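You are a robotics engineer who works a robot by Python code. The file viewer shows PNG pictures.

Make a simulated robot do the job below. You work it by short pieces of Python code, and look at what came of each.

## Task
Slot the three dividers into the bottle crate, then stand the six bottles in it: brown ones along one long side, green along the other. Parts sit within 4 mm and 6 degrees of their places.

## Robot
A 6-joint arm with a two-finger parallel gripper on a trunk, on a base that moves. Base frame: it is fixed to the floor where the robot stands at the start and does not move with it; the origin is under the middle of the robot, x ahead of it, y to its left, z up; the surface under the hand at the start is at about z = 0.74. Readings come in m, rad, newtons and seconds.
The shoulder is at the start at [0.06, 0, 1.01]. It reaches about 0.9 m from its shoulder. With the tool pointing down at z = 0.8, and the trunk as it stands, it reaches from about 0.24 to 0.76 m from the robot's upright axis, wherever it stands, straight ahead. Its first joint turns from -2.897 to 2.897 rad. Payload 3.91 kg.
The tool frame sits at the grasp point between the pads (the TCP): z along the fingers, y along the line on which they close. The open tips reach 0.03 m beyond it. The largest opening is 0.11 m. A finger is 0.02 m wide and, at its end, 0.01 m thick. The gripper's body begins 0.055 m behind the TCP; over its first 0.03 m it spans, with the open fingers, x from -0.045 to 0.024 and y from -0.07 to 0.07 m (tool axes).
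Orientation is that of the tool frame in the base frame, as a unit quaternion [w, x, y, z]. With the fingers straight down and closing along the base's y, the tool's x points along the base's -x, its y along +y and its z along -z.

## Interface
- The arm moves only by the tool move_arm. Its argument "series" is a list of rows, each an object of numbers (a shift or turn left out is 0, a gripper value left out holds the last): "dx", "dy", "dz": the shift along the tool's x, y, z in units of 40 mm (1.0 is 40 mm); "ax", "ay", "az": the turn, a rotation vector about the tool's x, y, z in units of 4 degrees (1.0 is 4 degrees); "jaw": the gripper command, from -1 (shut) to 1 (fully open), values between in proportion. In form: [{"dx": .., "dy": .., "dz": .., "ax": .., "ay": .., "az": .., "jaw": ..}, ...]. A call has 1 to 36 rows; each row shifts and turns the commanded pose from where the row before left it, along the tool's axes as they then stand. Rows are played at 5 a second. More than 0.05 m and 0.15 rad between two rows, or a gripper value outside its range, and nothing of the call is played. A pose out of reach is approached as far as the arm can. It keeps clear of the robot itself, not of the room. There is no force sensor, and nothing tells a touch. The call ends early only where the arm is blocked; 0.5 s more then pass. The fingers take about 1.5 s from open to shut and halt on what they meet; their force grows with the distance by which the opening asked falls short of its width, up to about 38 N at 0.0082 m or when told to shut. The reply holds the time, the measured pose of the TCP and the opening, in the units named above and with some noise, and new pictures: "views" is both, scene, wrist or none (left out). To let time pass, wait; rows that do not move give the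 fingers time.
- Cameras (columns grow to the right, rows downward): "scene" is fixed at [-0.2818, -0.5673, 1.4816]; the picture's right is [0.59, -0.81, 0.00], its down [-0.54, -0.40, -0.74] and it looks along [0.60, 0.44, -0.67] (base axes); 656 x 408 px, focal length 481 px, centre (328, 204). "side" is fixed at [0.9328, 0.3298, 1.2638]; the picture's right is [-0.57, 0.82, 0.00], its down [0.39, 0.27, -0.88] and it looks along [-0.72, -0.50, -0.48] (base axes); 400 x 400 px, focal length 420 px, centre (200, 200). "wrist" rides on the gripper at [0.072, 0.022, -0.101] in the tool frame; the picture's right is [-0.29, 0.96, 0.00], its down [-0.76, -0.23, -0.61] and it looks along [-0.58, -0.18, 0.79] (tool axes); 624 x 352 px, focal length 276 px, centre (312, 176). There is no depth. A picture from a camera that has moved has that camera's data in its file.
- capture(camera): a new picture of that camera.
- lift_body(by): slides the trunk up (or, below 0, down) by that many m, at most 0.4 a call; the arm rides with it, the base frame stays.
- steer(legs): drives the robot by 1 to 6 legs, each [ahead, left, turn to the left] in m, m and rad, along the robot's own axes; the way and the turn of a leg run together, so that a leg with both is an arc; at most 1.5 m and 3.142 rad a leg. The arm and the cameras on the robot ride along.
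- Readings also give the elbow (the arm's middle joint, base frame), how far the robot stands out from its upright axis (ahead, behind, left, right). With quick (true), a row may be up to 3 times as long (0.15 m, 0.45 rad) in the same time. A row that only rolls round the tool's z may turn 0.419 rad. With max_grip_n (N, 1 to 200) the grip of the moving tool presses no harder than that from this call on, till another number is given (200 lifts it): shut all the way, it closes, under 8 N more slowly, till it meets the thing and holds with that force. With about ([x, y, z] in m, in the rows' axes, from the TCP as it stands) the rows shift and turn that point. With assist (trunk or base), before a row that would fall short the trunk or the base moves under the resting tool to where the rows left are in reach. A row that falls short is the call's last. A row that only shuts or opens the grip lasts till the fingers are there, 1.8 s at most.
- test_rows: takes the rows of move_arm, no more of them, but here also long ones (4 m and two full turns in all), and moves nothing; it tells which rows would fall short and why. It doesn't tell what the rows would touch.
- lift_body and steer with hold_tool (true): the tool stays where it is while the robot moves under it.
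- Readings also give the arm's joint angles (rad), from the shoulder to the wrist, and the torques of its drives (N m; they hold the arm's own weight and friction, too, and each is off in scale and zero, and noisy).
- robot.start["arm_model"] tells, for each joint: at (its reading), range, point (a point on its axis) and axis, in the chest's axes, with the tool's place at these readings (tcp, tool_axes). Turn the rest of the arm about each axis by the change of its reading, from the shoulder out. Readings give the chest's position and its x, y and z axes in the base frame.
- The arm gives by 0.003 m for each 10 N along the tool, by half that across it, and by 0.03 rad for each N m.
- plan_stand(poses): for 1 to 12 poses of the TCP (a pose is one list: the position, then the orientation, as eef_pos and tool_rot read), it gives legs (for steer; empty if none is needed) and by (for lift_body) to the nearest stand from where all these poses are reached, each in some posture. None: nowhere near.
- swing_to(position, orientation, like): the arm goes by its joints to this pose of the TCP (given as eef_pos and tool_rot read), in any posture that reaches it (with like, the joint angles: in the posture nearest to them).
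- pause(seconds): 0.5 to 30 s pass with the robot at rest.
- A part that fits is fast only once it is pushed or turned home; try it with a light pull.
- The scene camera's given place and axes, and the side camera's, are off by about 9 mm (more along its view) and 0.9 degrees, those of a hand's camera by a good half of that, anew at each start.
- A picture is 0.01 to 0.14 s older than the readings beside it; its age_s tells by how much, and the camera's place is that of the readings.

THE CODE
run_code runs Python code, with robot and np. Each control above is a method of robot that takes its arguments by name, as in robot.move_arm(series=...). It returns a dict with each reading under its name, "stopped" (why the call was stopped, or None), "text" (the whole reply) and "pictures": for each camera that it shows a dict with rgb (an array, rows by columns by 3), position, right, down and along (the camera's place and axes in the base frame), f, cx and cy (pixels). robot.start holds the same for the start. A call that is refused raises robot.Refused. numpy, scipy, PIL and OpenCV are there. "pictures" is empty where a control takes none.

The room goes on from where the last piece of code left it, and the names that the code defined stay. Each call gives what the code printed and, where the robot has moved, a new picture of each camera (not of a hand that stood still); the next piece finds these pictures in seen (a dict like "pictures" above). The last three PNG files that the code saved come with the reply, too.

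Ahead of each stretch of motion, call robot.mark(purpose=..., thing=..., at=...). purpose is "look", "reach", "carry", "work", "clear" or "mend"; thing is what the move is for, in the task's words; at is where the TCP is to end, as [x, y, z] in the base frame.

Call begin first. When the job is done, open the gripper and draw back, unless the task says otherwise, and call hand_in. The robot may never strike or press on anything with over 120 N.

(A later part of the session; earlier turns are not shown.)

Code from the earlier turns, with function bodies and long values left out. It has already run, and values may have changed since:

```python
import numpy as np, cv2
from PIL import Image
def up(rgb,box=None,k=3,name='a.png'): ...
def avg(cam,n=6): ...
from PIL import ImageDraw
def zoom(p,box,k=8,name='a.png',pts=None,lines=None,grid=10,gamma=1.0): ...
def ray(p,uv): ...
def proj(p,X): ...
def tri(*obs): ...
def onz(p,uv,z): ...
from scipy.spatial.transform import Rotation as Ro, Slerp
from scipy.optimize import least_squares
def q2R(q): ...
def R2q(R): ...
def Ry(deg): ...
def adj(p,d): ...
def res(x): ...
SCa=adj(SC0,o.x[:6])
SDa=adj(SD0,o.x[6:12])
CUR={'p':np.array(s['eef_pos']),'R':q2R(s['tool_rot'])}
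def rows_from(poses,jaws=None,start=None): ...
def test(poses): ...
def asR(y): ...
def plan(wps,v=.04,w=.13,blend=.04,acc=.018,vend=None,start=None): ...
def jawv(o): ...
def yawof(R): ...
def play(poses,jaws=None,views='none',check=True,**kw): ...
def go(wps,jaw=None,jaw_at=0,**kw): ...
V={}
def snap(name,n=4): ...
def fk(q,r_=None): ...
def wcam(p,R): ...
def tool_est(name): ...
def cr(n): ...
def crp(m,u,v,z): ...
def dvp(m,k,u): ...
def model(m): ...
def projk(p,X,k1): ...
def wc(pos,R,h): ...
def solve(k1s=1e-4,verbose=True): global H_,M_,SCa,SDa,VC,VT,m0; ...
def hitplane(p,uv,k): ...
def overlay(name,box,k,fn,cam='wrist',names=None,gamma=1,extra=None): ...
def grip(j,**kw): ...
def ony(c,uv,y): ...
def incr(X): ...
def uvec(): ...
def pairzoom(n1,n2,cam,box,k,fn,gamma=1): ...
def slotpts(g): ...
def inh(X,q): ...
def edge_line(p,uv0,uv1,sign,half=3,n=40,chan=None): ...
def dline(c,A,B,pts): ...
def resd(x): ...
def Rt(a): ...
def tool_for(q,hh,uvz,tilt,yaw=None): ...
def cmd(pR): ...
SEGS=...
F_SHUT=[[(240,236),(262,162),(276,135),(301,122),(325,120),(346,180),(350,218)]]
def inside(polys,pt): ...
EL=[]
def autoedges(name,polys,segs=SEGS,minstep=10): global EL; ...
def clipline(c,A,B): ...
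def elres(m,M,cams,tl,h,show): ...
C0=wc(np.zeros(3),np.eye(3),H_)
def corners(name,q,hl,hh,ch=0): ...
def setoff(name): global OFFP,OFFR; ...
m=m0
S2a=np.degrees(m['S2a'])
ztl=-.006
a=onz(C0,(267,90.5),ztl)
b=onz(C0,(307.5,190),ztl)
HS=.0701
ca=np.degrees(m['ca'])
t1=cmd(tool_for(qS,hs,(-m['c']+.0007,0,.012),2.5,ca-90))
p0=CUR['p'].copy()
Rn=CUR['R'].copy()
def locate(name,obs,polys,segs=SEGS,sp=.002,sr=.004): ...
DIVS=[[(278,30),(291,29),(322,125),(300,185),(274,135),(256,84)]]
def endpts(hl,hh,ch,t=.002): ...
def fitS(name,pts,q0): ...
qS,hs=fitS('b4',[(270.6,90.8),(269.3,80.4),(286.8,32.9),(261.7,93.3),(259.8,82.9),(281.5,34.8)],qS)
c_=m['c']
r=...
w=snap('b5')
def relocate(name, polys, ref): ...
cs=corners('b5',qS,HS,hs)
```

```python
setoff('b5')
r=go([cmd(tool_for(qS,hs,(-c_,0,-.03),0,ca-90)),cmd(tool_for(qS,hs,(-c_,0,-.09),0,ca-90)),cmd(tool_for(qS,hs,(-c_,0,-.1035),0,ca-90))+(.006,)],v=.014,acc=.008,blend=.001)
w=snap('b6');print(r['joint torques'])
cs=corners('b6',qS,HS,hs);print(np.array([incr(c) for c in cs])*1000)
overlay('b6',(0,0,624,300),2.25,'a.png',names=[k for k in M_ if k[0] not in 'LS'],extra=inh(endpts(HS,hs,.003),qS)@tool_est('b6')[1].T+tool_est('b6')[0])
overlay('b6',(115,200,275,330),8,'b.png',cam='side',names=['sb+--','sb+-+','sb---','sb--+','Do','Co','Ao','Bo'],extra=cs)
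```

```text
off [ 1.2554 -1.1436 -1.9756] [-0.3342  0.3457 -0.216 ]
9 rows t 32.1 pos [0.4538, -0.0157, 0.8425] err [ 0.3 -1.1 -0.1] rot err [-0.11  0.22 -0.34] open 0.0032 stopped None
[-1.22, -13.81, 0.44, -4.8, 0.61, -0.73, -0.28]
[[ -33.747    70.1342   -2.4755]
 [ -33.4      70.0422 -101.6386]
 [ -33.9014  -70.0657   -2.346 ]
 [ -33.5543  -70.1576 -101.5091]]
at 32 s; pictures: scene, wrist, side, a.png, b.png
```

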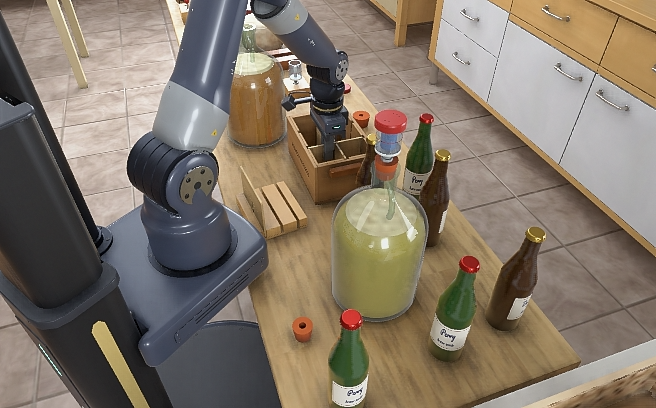

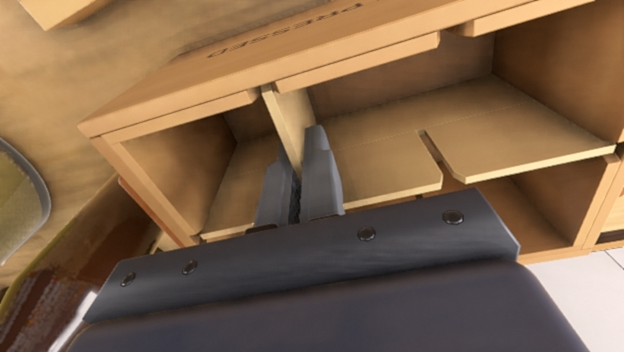

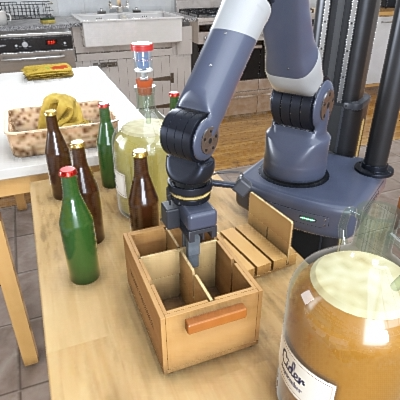

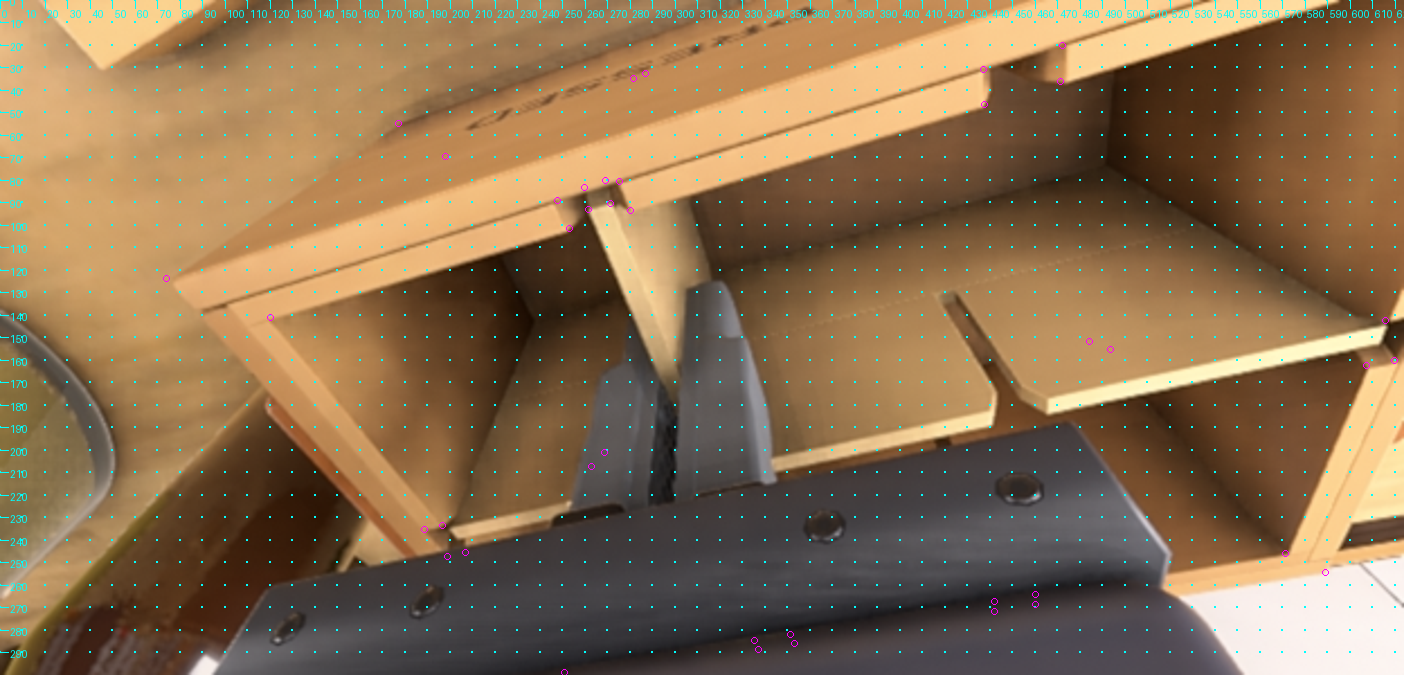

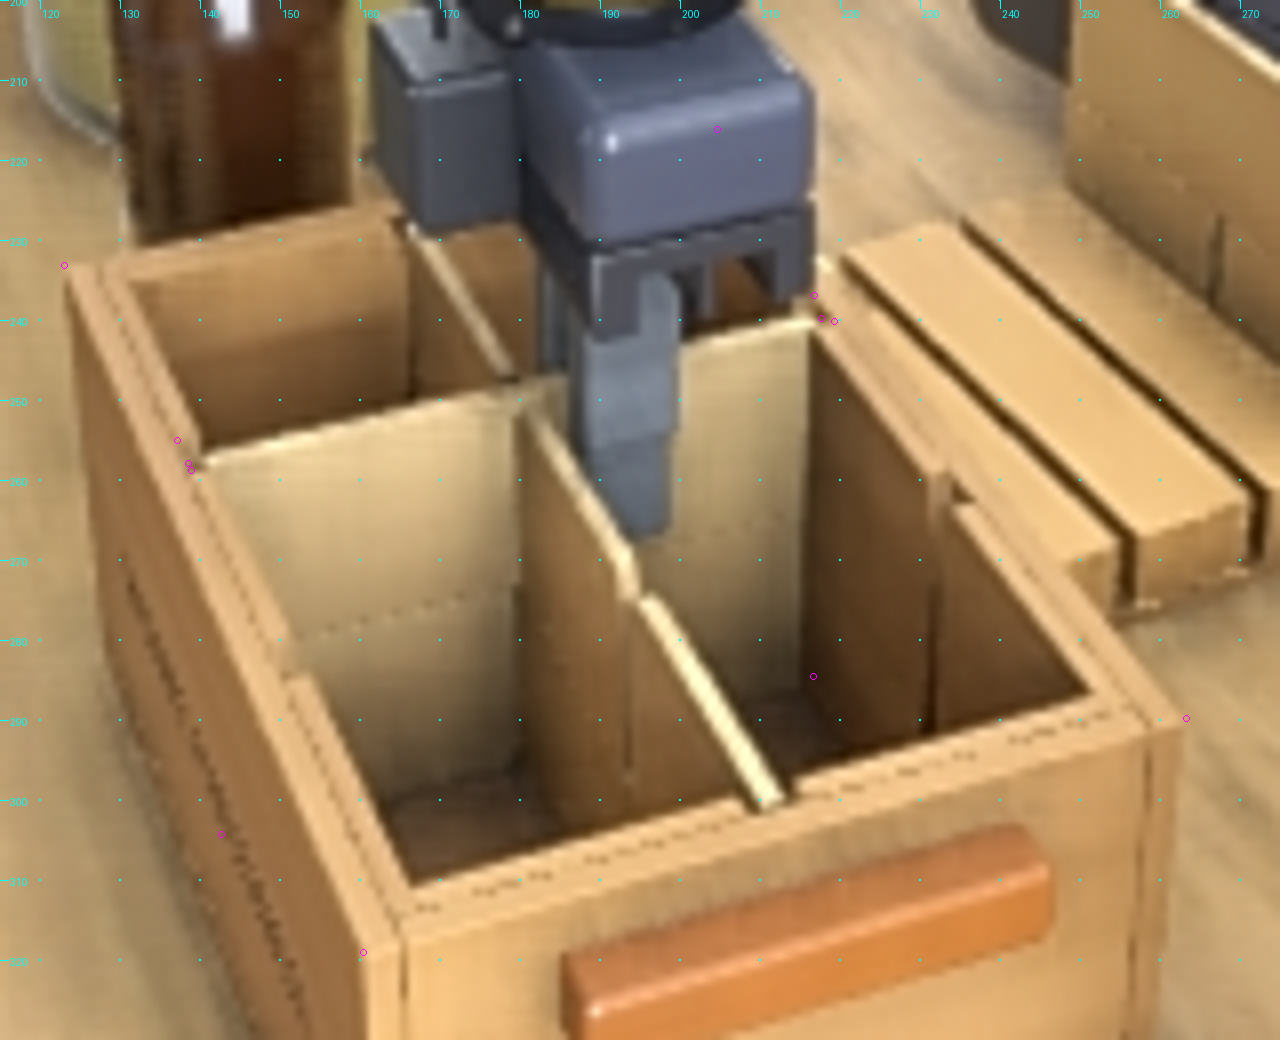

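```python
p0=CUR['p'].copy();Rn=CUR['R'].copy()
robot.mark(purpose='clear',thing='first short divider',at=(p0+[0,0,.05]).tolist())
g2=dvp(m,'S2',.021);g2[2]=.8385
OFFP=np.array([.0015,.001,-.0012]);OFFR=np.radians([0,0,-.1]);tg=cmd((g2,Ry(S2a-180)))
way=[(p0+[0,0,.05],Rn),([p0[0]-.03,p0[1]+.01,.92],Ry(-45)),([tg[0][0],tg[0][1],.92],tg[1]),([tg[0][0],tg[0][1],.882],tg[1],.02)]
t=robot.test_rows(series=rows_from(plan(way+[tg],blend=.025)))['text'];print(t);assert 'every' in t
grip(jawv(.024))
robot.mark(purpose='reach',thing='second short divider',at=g2.tolist())
r=go(way,blend=.025)
w=snap('c1');print(tool_est('c1')[0],g2)
overlay('c1',(220,0,400,200),6.5,'a.png',gamma=1.3)
```

```text
every row is in reach
t 33.5 open 0.024 [0.4557, -0.0138, 0.8425] None
16 rows t 37.1 pos [0.2557, 0.0487, 0.8821] err [0.6 1.5 0.1] rot err [ 0.08  0.31 -0.1 ] open 0.024 stopped None
[0.2559 0.0474 0.8821] [0.2566 0.0482 0.8385]
at 37 s; pictures: scene, wrist, side, a.png
```

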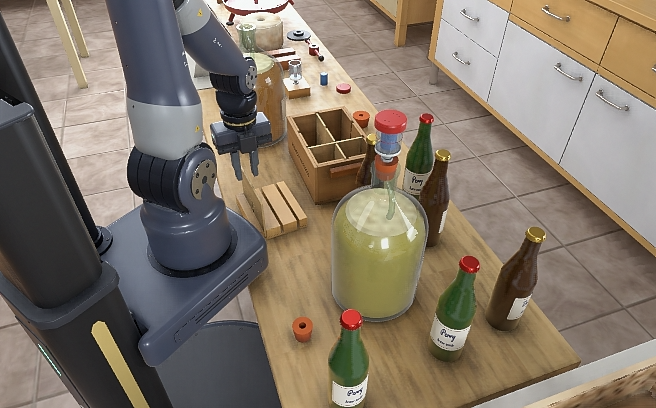

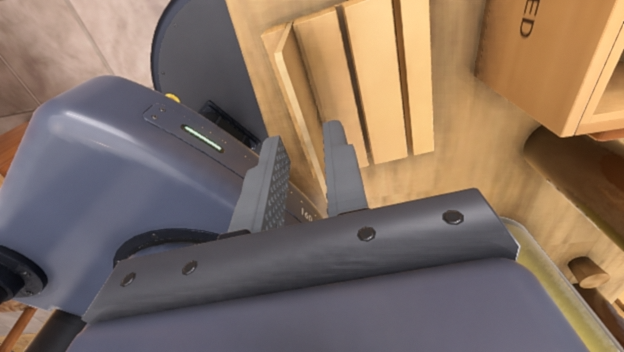

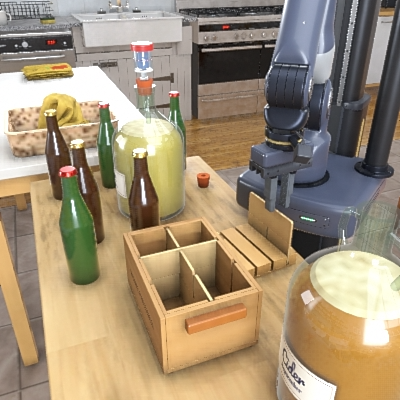

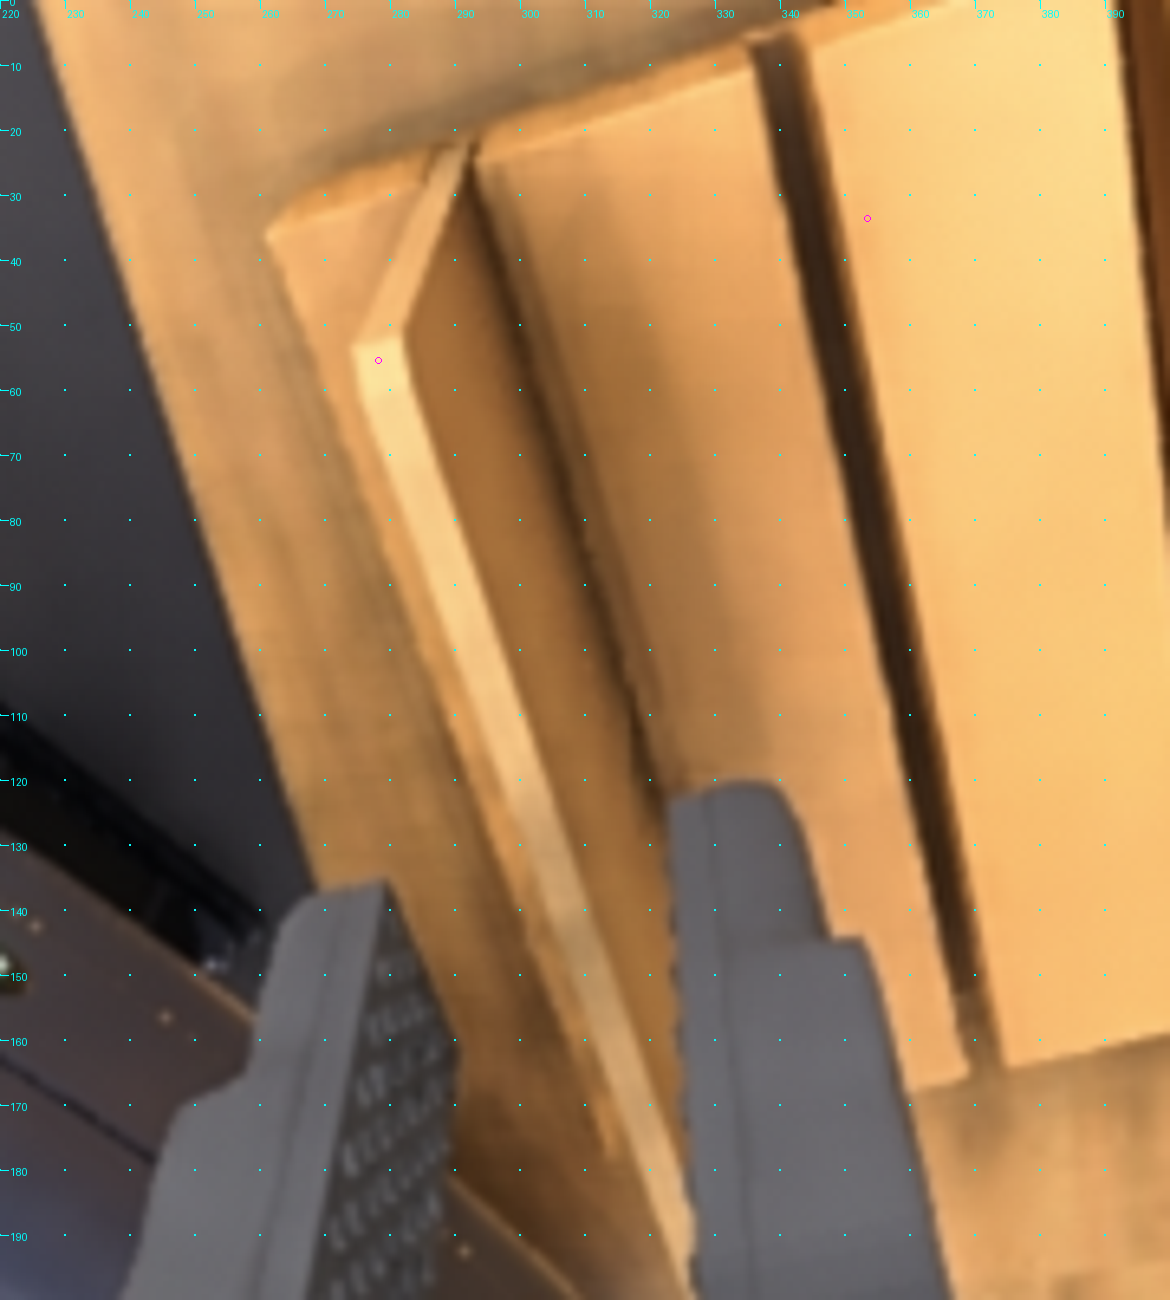

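```python
ztl=tool_est('c1')[0][2]-m['dz']
a=onz(C0,(278.1,52.3),ztl+.003);b=onz(C0,(322.8,180),ztl);print(a,b,onz(C0,(279,60.5),ztl))
dx=a[0]-.0501;dy=(a[1]*.4+b[1]*.6)
r=go([(CUR['p']+CUR['R']@[dx,dy,0]+[0,0,-.043],CUR['R'])],v=.02)
w=snap('c2');zoom(w,(230,0,340,190),7,'a.png',gamma=1.4)
```

```text
[0.0497 0.0004 0.041 ] [-0.0346  0.001   0.038 ] [ 0.0464 -0.0001  0.038 ]
3 rows t 38.2 pos [0.2559, 0.0456, 0.8378] err [ 0.3 -0.9 -1.2] rot err [ 0.08  0.31 -0.1 ] open 0.024 stopped None
at 38 s; pictures: scene, wrist, side, a.png
```

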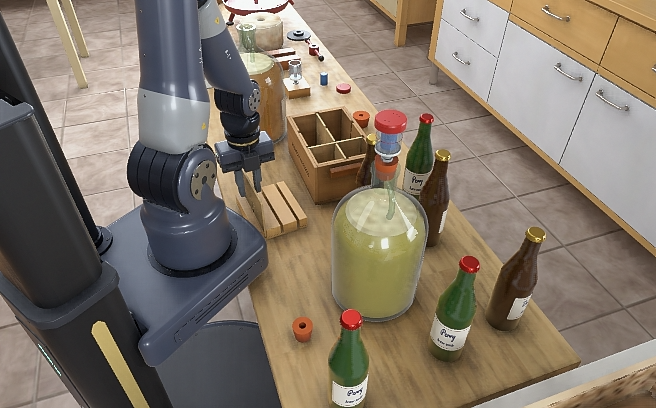

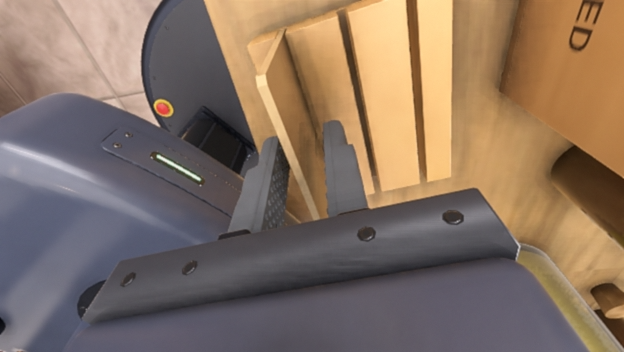

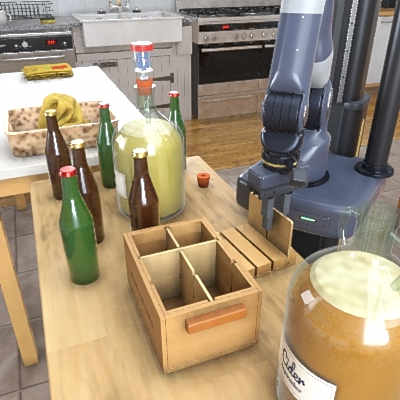

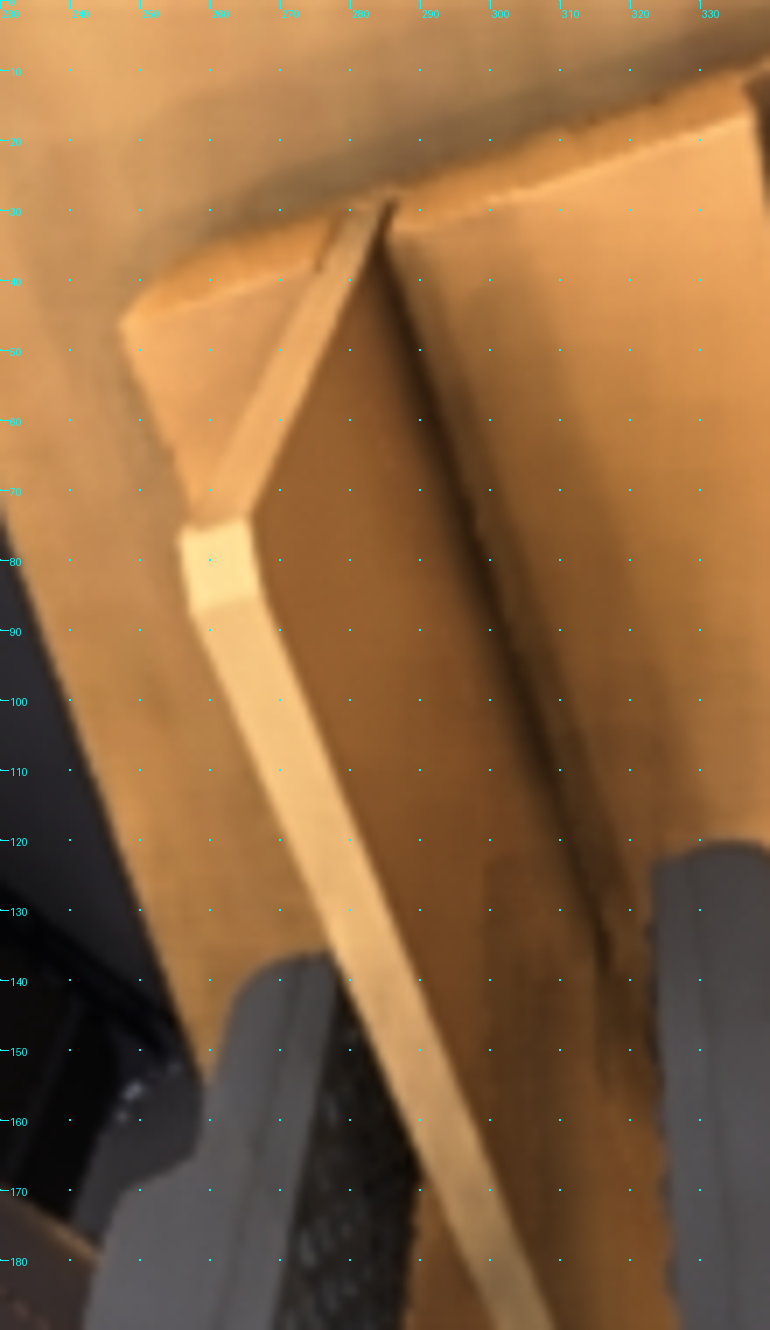

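```python
ztl=-.006
a=onz(C0,(262.2,86.3),ztl);b=onz(C0,(305.3,190),ztl);print(a,b)
assert abs(a[1])<.002
r=grip(-1);w=snap('c3');assert .002<r['opening']<.006
qS=np.array([a[0]-.0671,ztl,0,-.0005]);hs=.0992
OFFP=np.array([0,-.001,-.001]);OFFR=np.radians([-.05,.15,-.05])
t1=cmd(tool_for(qS,hs,(c_,0,.012),2.6,ca-90))
robot.mark(purpose='carry',thing='second short divider',at=tool_for(qS,hs,(c_,0,-.1),0,ca-90)[0].tolist())
p0=CUR['p'].copy();Rn=CUR['R'].copy()
r=go([(p0+[0,0,.04],Rn,.02),([p0[0]+.005,p0[1],.975],Rn),([t1[0][0],t1[0][1],.98],t1[1]),(t1[0],t1[1],.012)],blend=.025)
w=snap('c4')
overlay('c4',(100,0,520,260),3.3,'a.png',names=[k for k in M_ if k[0] not in 'LS'])
zoom(w,(230,0,340,130),9,'b.png',gamma=1.3)
```

```text
[ 0.0491 -0.0013 -0.006 ] [-0.0044 -0.001  -0.006 ]
t 38.9 open 0.003 [0.2562, 0.0466, 0.8384] None
19 rows t 43.1 pos [0.4918, 0.0422, 0.9548] err [ 1.2 -0.4 -1.3] rot err [ 0.04  0.21 -0.28] open 0.003 stopped None
at 43 s; pictures: scene, wrist, side, a.png, b.png
```

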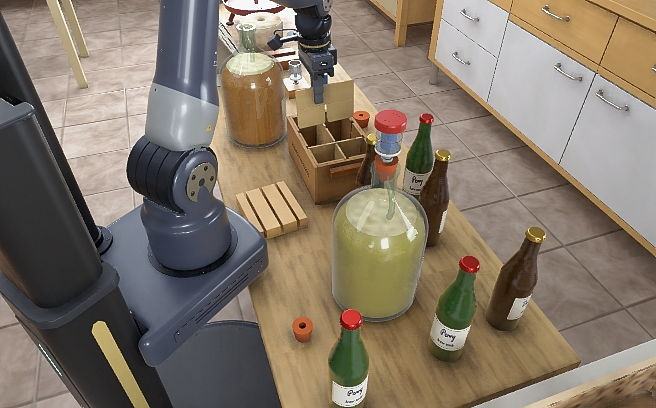

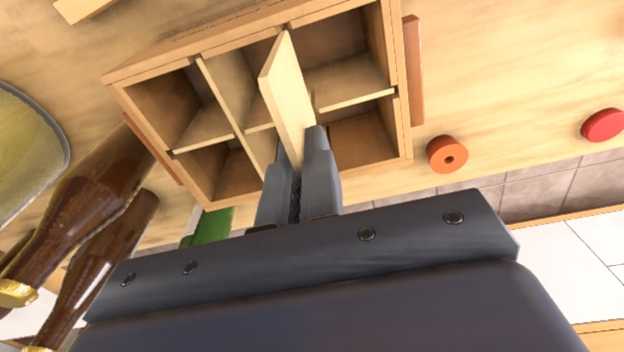

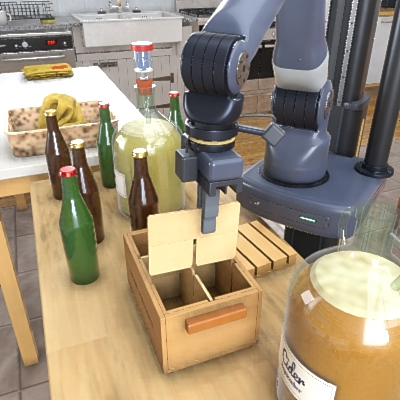

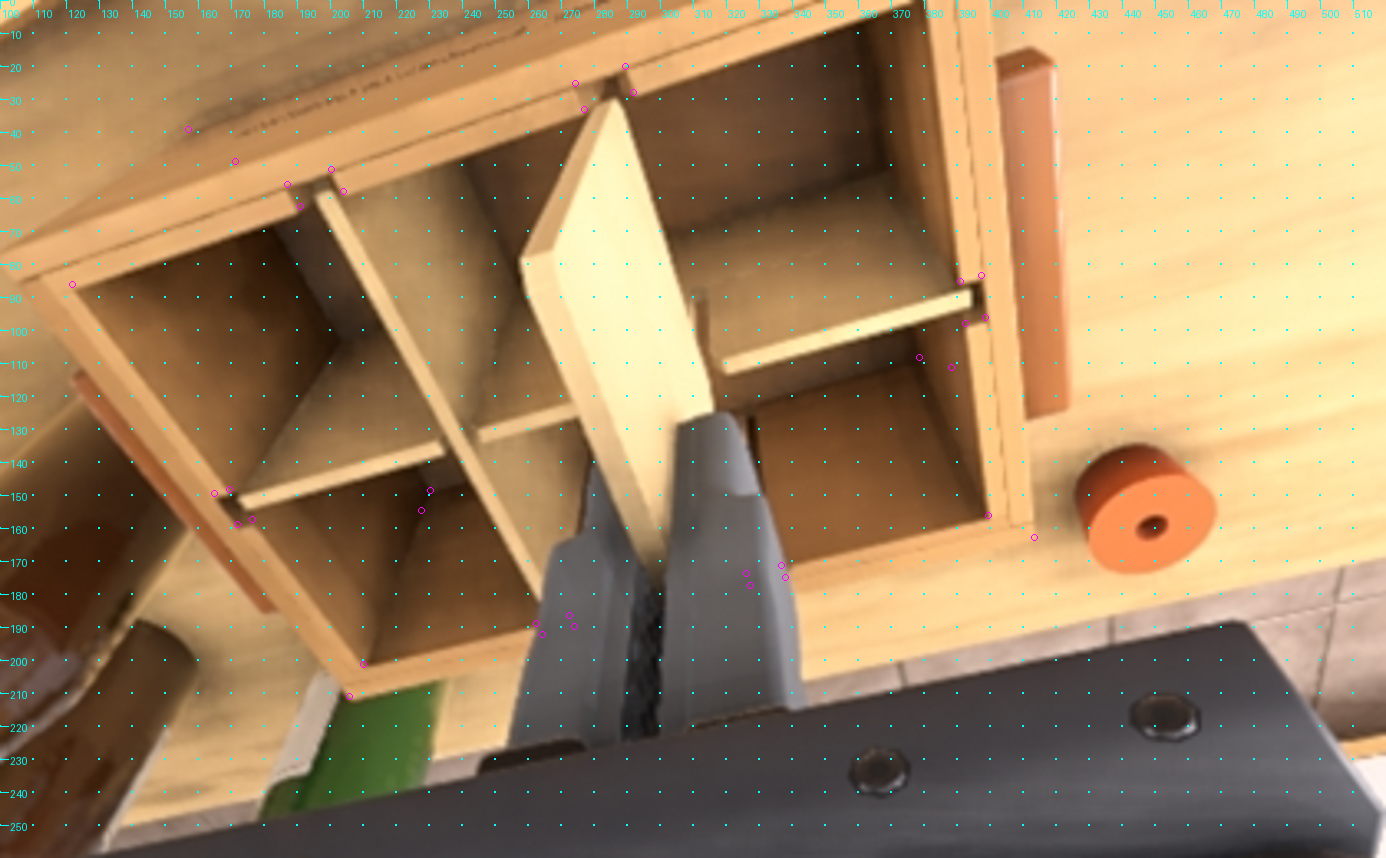

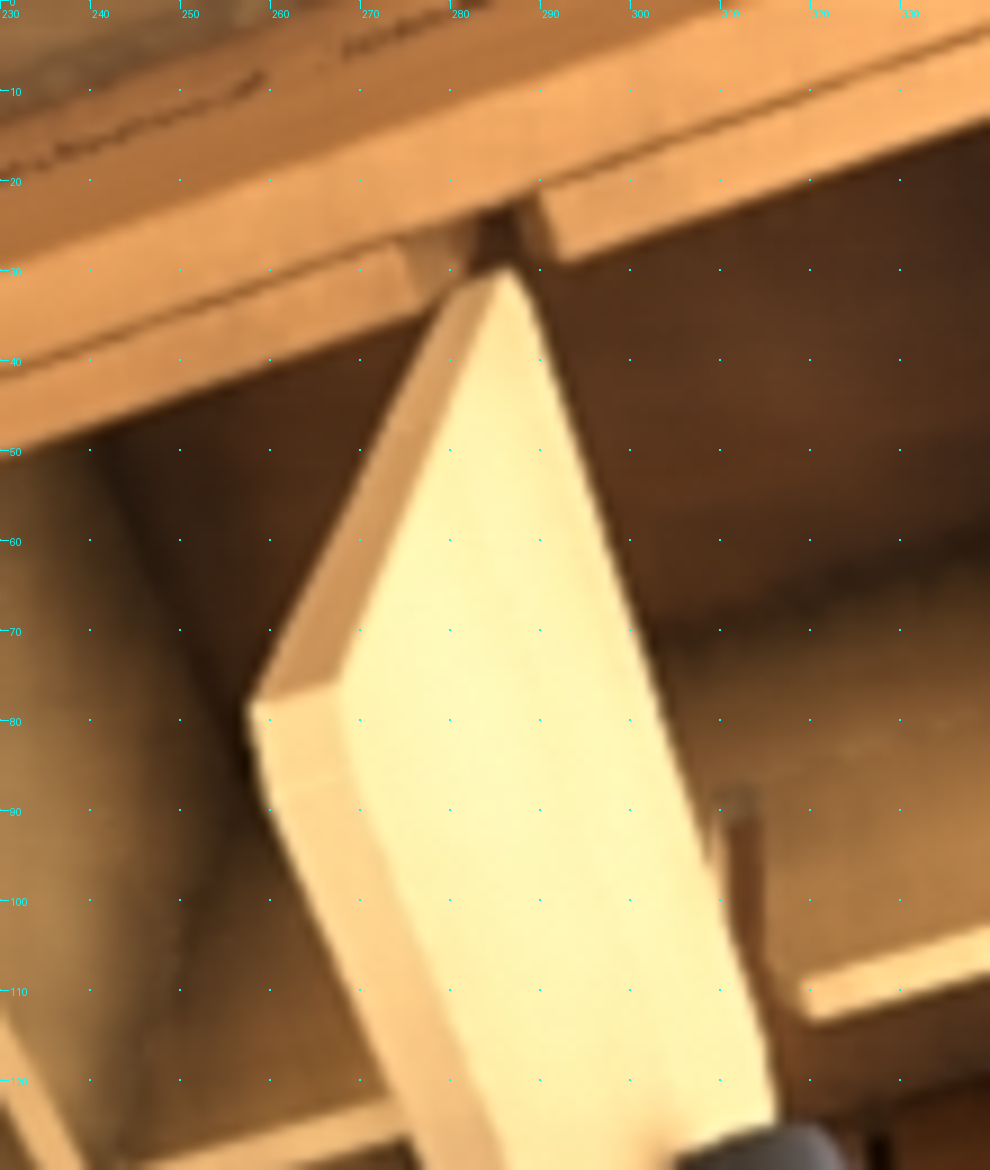

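```python
DIVS=[[(277,28),(290,26),(322,125),(300,185),(274,135),(254,79)]]
locate('c4',{'sb++-':(274.2,26.6),'sb+++':(289.7,21.1),'sm+++':(292.3,29.4),'Ci':(121.8,87.5),'Bi':(399.5,156.5),'Di':(210,202.2),'em++':(390.8,86),'em+-':(392.6,98.5)},F_SHUT+DIVS)
qS,hs=fitS('c4',[(269,86.2),(267.6,75.6),(286,29.5),(259.6,89),(257.6,78.5),(280.6,31.5)],qS)
cs=corners('c4',qS,HS,hs);print(np.array([incr(c) for c in cs])*1000)
overlay('c4',(130,190,255,300),9,'a.png',cam='side',names=['sb++-','sb+++','sm++-','sm+++','sb-+-','sb-++','sm-+-','sm-++'],extra=cs)
```

```text
c4 cost 11.5 d [-0.6  0.4 -0.6  1.2 -0.2 -1.6] sd [0.19 0.22 0.2  1.85 1.4  0.76] {'Aism+++': 13, 'sm++-sm+-+': 13, 'sm+--Ci': 15, 'Ciem-+': 15, 'em--Di': 15, 'Dism---': 12, 'sm-++Bi': 13, 'Biem+-': 15, 'em++Ai': 14, 'AoCo': 41, 'CoDo': 32, 'DoBo': 16, 'BoAo': 31}
inhand 1.9888814263903367 [-18.5349  -6.216   -2.0963  -0.4984  99.4313   3.0506] -0.12010811674075951 [0.1967 0.7063 1.9746 0.1847 0.832  0.1089]
[[ 34.7804  73.2253 107.8351]
 [ 34.9178  69.0094   8.4933]
 [ 33.9639 -66.8463 113.7783]
 [ 34.1013 -71.0622  14.4366]]
at 43 s; pictures: a.png
```

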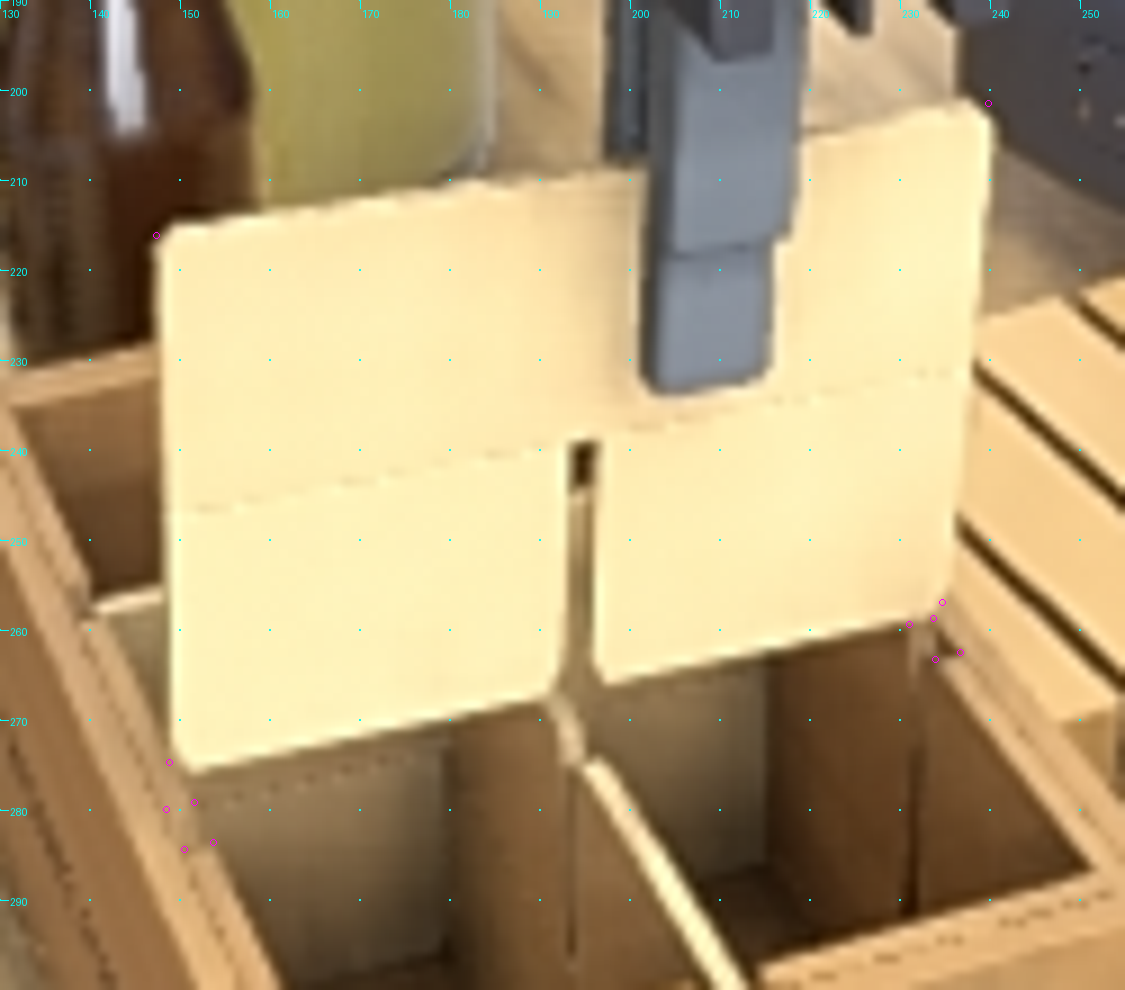

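```python
setoff('c4')
r=go([cmd(tool_for(qS,hs,(c_,.0001,-.0005),2.6,ca-90)),cmd(tool_for(qS,hs,(c_,.001,-.0012),2.5,ca-90))+(.0015,),cmd(tool_for(qS,hs,(c_,.001,-.014),.5,ca-90))],v=.006,w=.02,blend=.0005)
w=snap('c5');print(r['joint torques'],V['c4']['r']['joint torques'])
relocate('c5',F_SHUT+DIVS,'c4')
cs=corners('c5',qS,HS,hs);print(np.array([incr(c) for c in cs])*1000)
overlay('c5',(60,0,480,260),3.3,'a.png',names=[k for k in M_ if k[0] not in 'LS'],extra=inh(endpts(HS,hs,.003),qS)@VT['c5'][1].T+VT['c5'][0])
overlay('c5',(130,200,255,310),7,'b.png',cam='side',names=['sb++-','sb+++','sb-+-','sb-++'],extra=cs)
```

```text
off [ 1.0248 -0.8964 -1.5137] [ 0.056   0.1404 -0.3799]
5 rows t 44.4 pos [0.4927, 0.0417, 0.9298] err [ 1.5  0.2 -1.6] rot err [-0.1   0.21 -0.25] open 0.003 stopped None
[-0.52, -14.8, -0.09, -5.07, 0.02, 0.18, -0.13] [-0.3, -15.06, 0.04, -5.92, 0.0, -0.09, -0.11]
c5 cost 8.5 d [-0.8  0.8 -0.3 -0.3  0.4 -0.6] sd [0.14 0.17 0.17 1.74 1.18 0.71] {'Aism+++': 15, 'sm++-sm+-+': 12, 'sm+--Ci': 15, 'Ciem-+': 15, 'em--Di': 15, 'Dism---': 11, 'sm-++Bi': 13, 'Biem+-': 15, 'em++Ai': 15, 'AoCo': 45, 'CoDo': 27, 'DoBo': 24, 'BoAo': 34}
[[ 34.1805  71.6738  84.4936]
 [ 33.835   70.7957 -14.9332]
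 [ 34.4726 -68.5205  85.7306]
 [ 34.1272 -69.3985 -13.6961]]
at 44 s; pictures: scene, wrist, side, a.png, b.png
```

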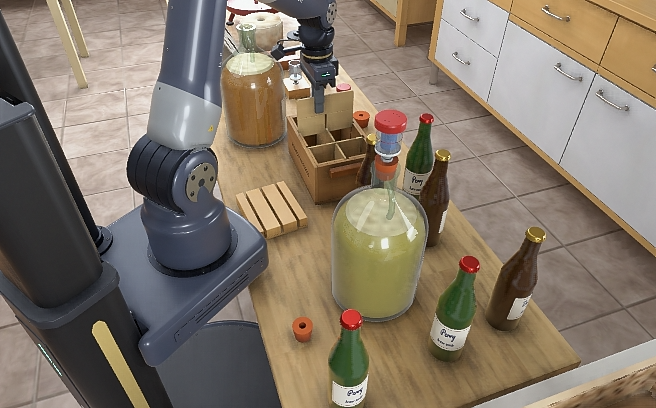

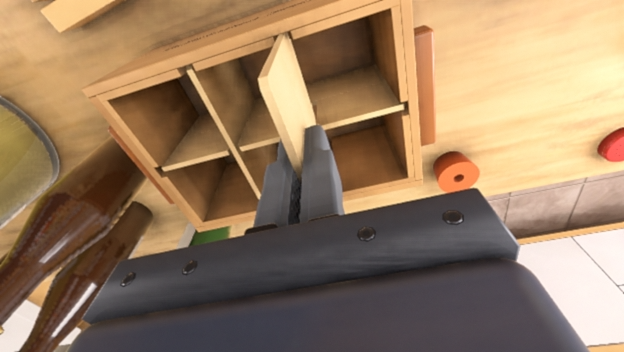

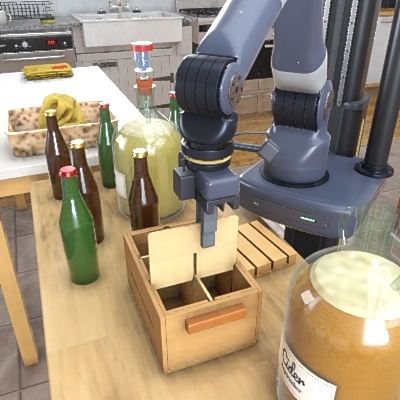

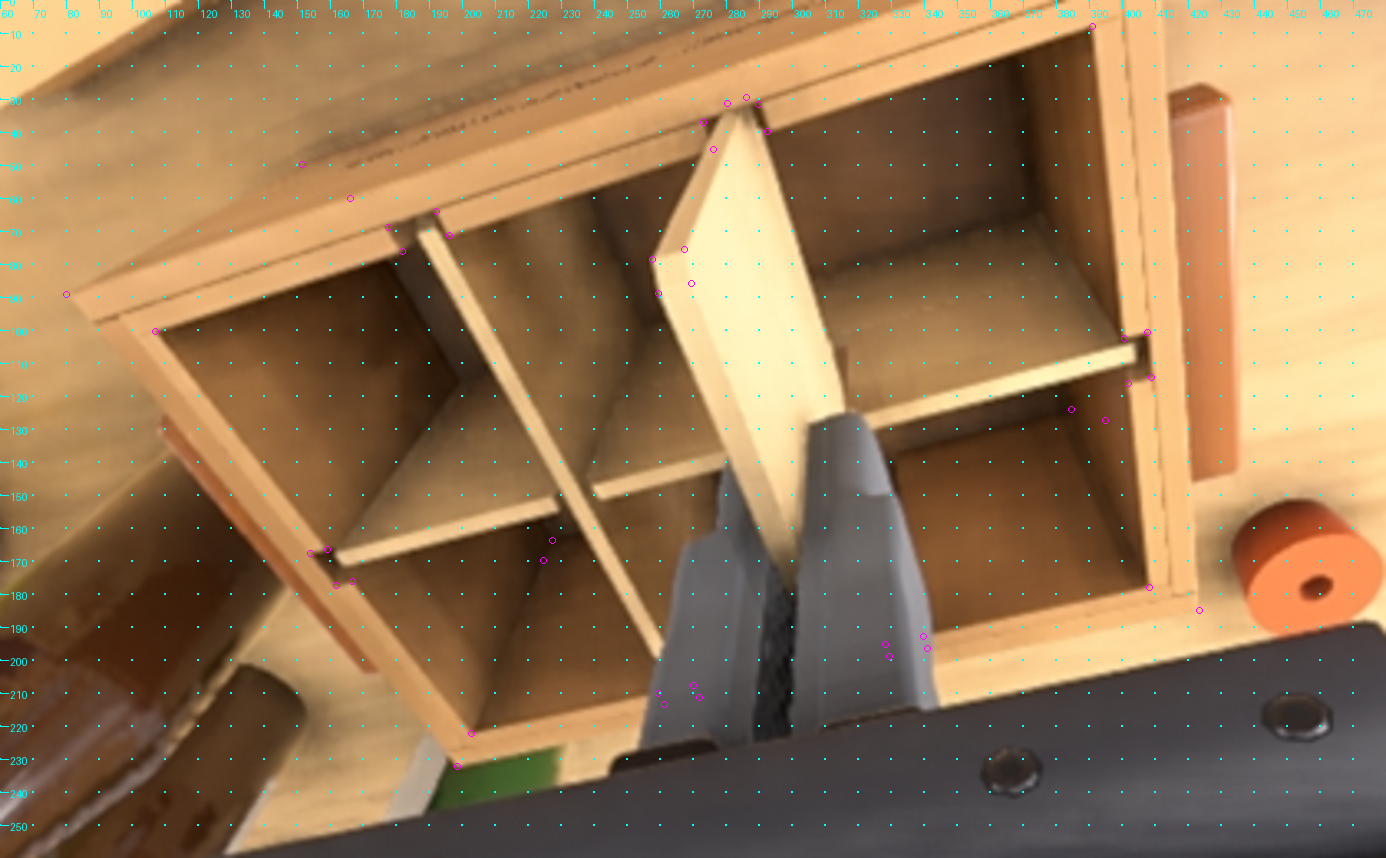

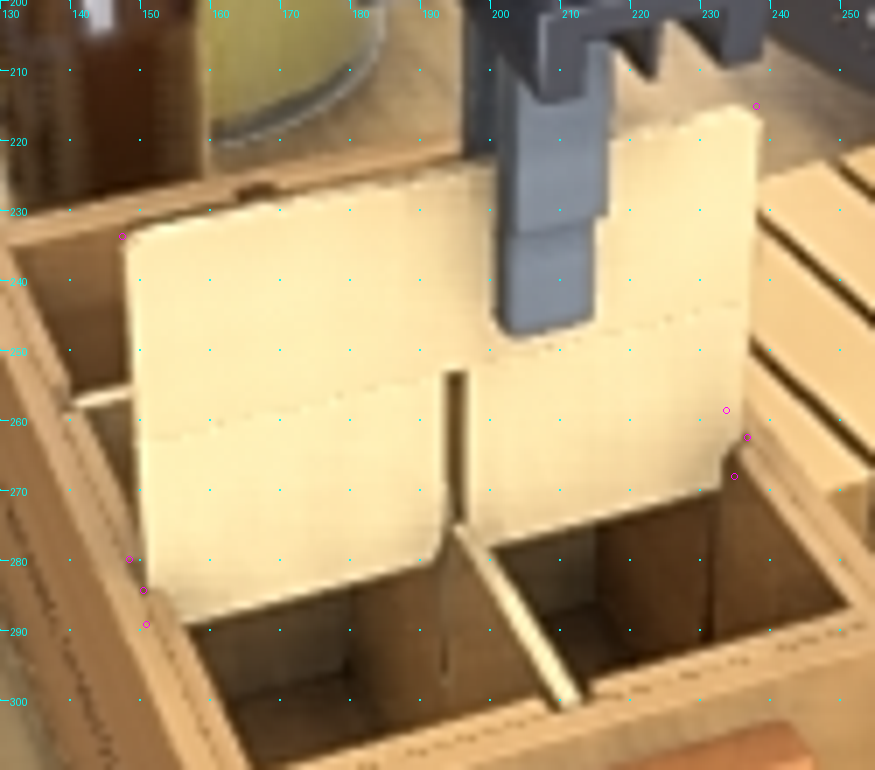

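```python
setoff('c5')
r=go([cmd(tool_for(qS,hs,(c_,.0002,-.03),0,ca-90)),cmd(tool_for(qS,hs,(c_,0,-.09),0,ca-90)),cmd(tool_for(qS,hs,(c_,0,-.104),0,ca-90))+(.006,)],v=.014,acc=.008,blend=.001)
w=snap('c6');print(r['joint torques'])
cs=corners('c6',qS,HS,hs);print(np.array([incr(c) for c in cs])*1000)
overlay('c6',(0,0,624,300),2.25,'a.png',names=[k for k in M_ if k[0] not in 'LS'],extra=inh(endpts(HS,hs,.003),qS)@tool_est('c6')[1].T+tool_est('c6')[0])
overlay('c6',(115,200,275,330),8,'b.png',cam='side',names=['sb++-','sb+++','sb-+-','sb-++','Do','Co','Ao','Bo'],extra=cs)
```

```text
off [ 1.5051 -0.6973 -1.8326] [-0.1146  0.2455 -0.2625]
9 rows t 46.5 pos [0.494, 0.04, 0.8431] err [ 1.8 -0.3  1.2] rot err [-0.16  0.38 -0.24] open 0.003 stopped None
[-1.63, -15.15, -0.5, -3.04, 0.38, 0.26, -0.12]
[[  33.2933   69.675    -2.1907]
 [  33.1511   69.6986 -101.6218]
 [  33.4798  -70.5249   -2.2243]
 [  33.3377  -70.5013 -101.6554]]
at 46 s; pictures: scene, wrist, side, a.png, b.png
```

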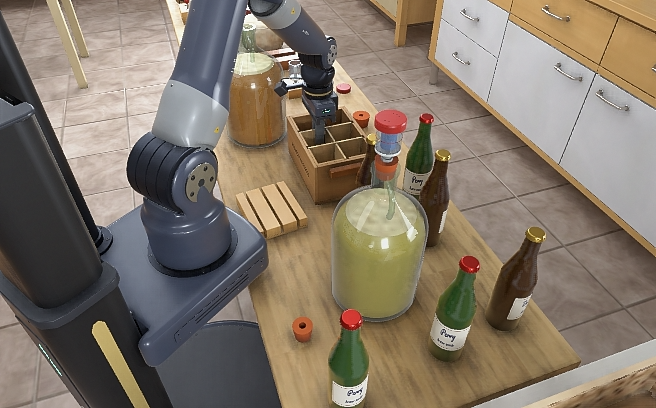

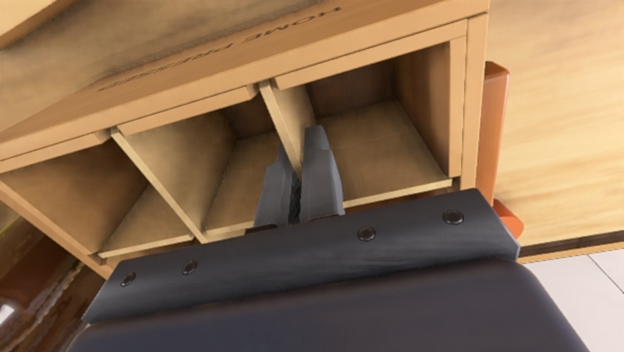

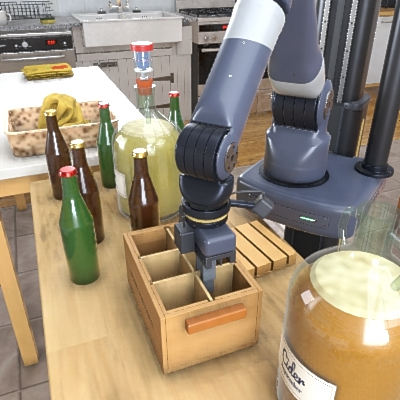

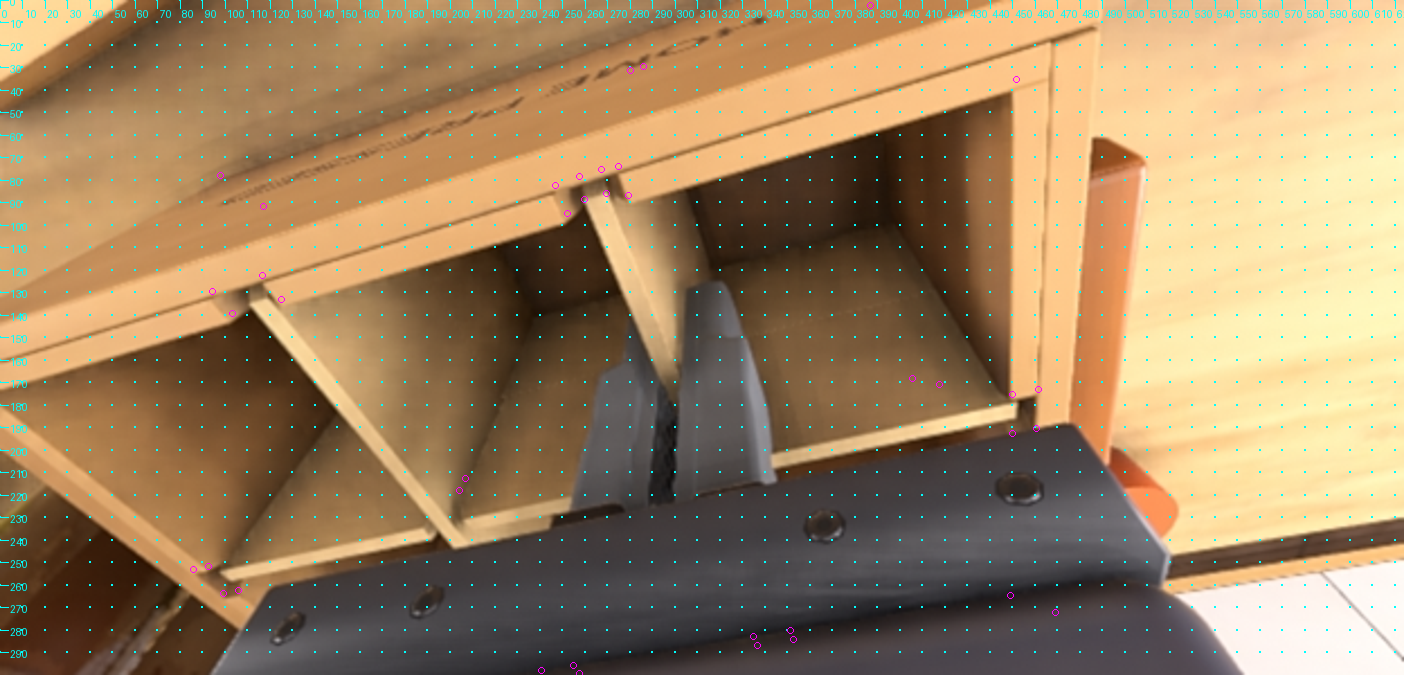

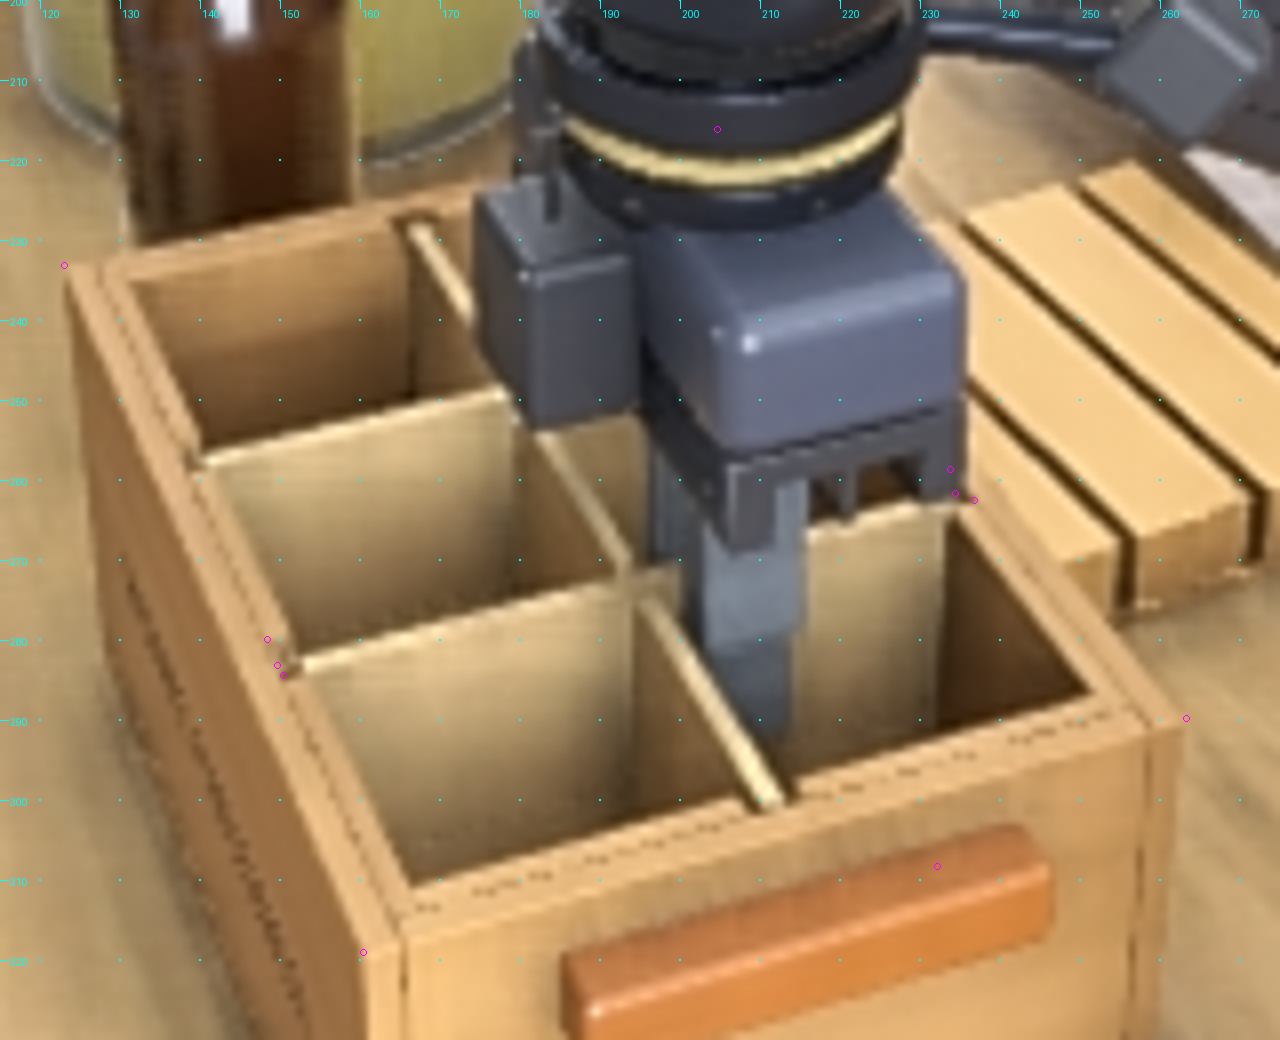

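```python
SD1=avg('side',8);SC1=avg('scene',8)
def profile(cam,img,c,zs):
    from scipy.ndimage import map_coordinates
    d=np.array([c[0],c[1],0])-cam['position'];d[2]=0;d/=np.linalg.norm(d);n=np.array([d[1],-d[0],0])
    rr=np.arange(-.04,.04,.00025);out=[]
    for z in zs:
        uv=proj(cam,np.array([c[0],c[1],z])+rr[:,None]*n)
        out.append(np.stack([map_coordinates(img['rgb'][...,k],(uv-.5)[:,::-1].T,order=3,mode='nearest') for k in range(3)],-1))
    return np.array(out)
zs=np.arange(.98,.73,-.00025)
ims=[profile(SDa,SD1,M_['g3'],zs),profile(SDa,SD1,M_['b1'],zs),profile(SCa,SC1,M_['g1'],zs),profile(SCa,SC1,M_['b3'],zs)]
im=Image.fromarray(np.clip(np.concatenate(ims,1),0,255).astype(np.uint8));d=ImageDraw.Draw(im)
for z in np.arange(.97,.735,-.01):
    y=(.98-z)/.00025;d.text((0,y-5),f'{z:.2f}',fill=(0,255,255))
    for k in range(4):
        for x in range(-30,31,10): d.rectangle([k*320+160+x*4-1,y-1,k*320+160+x*4,y],fill=(0,255,255))
im.save('a.png')
```

```text
at 46 s; pictures: a.png
```

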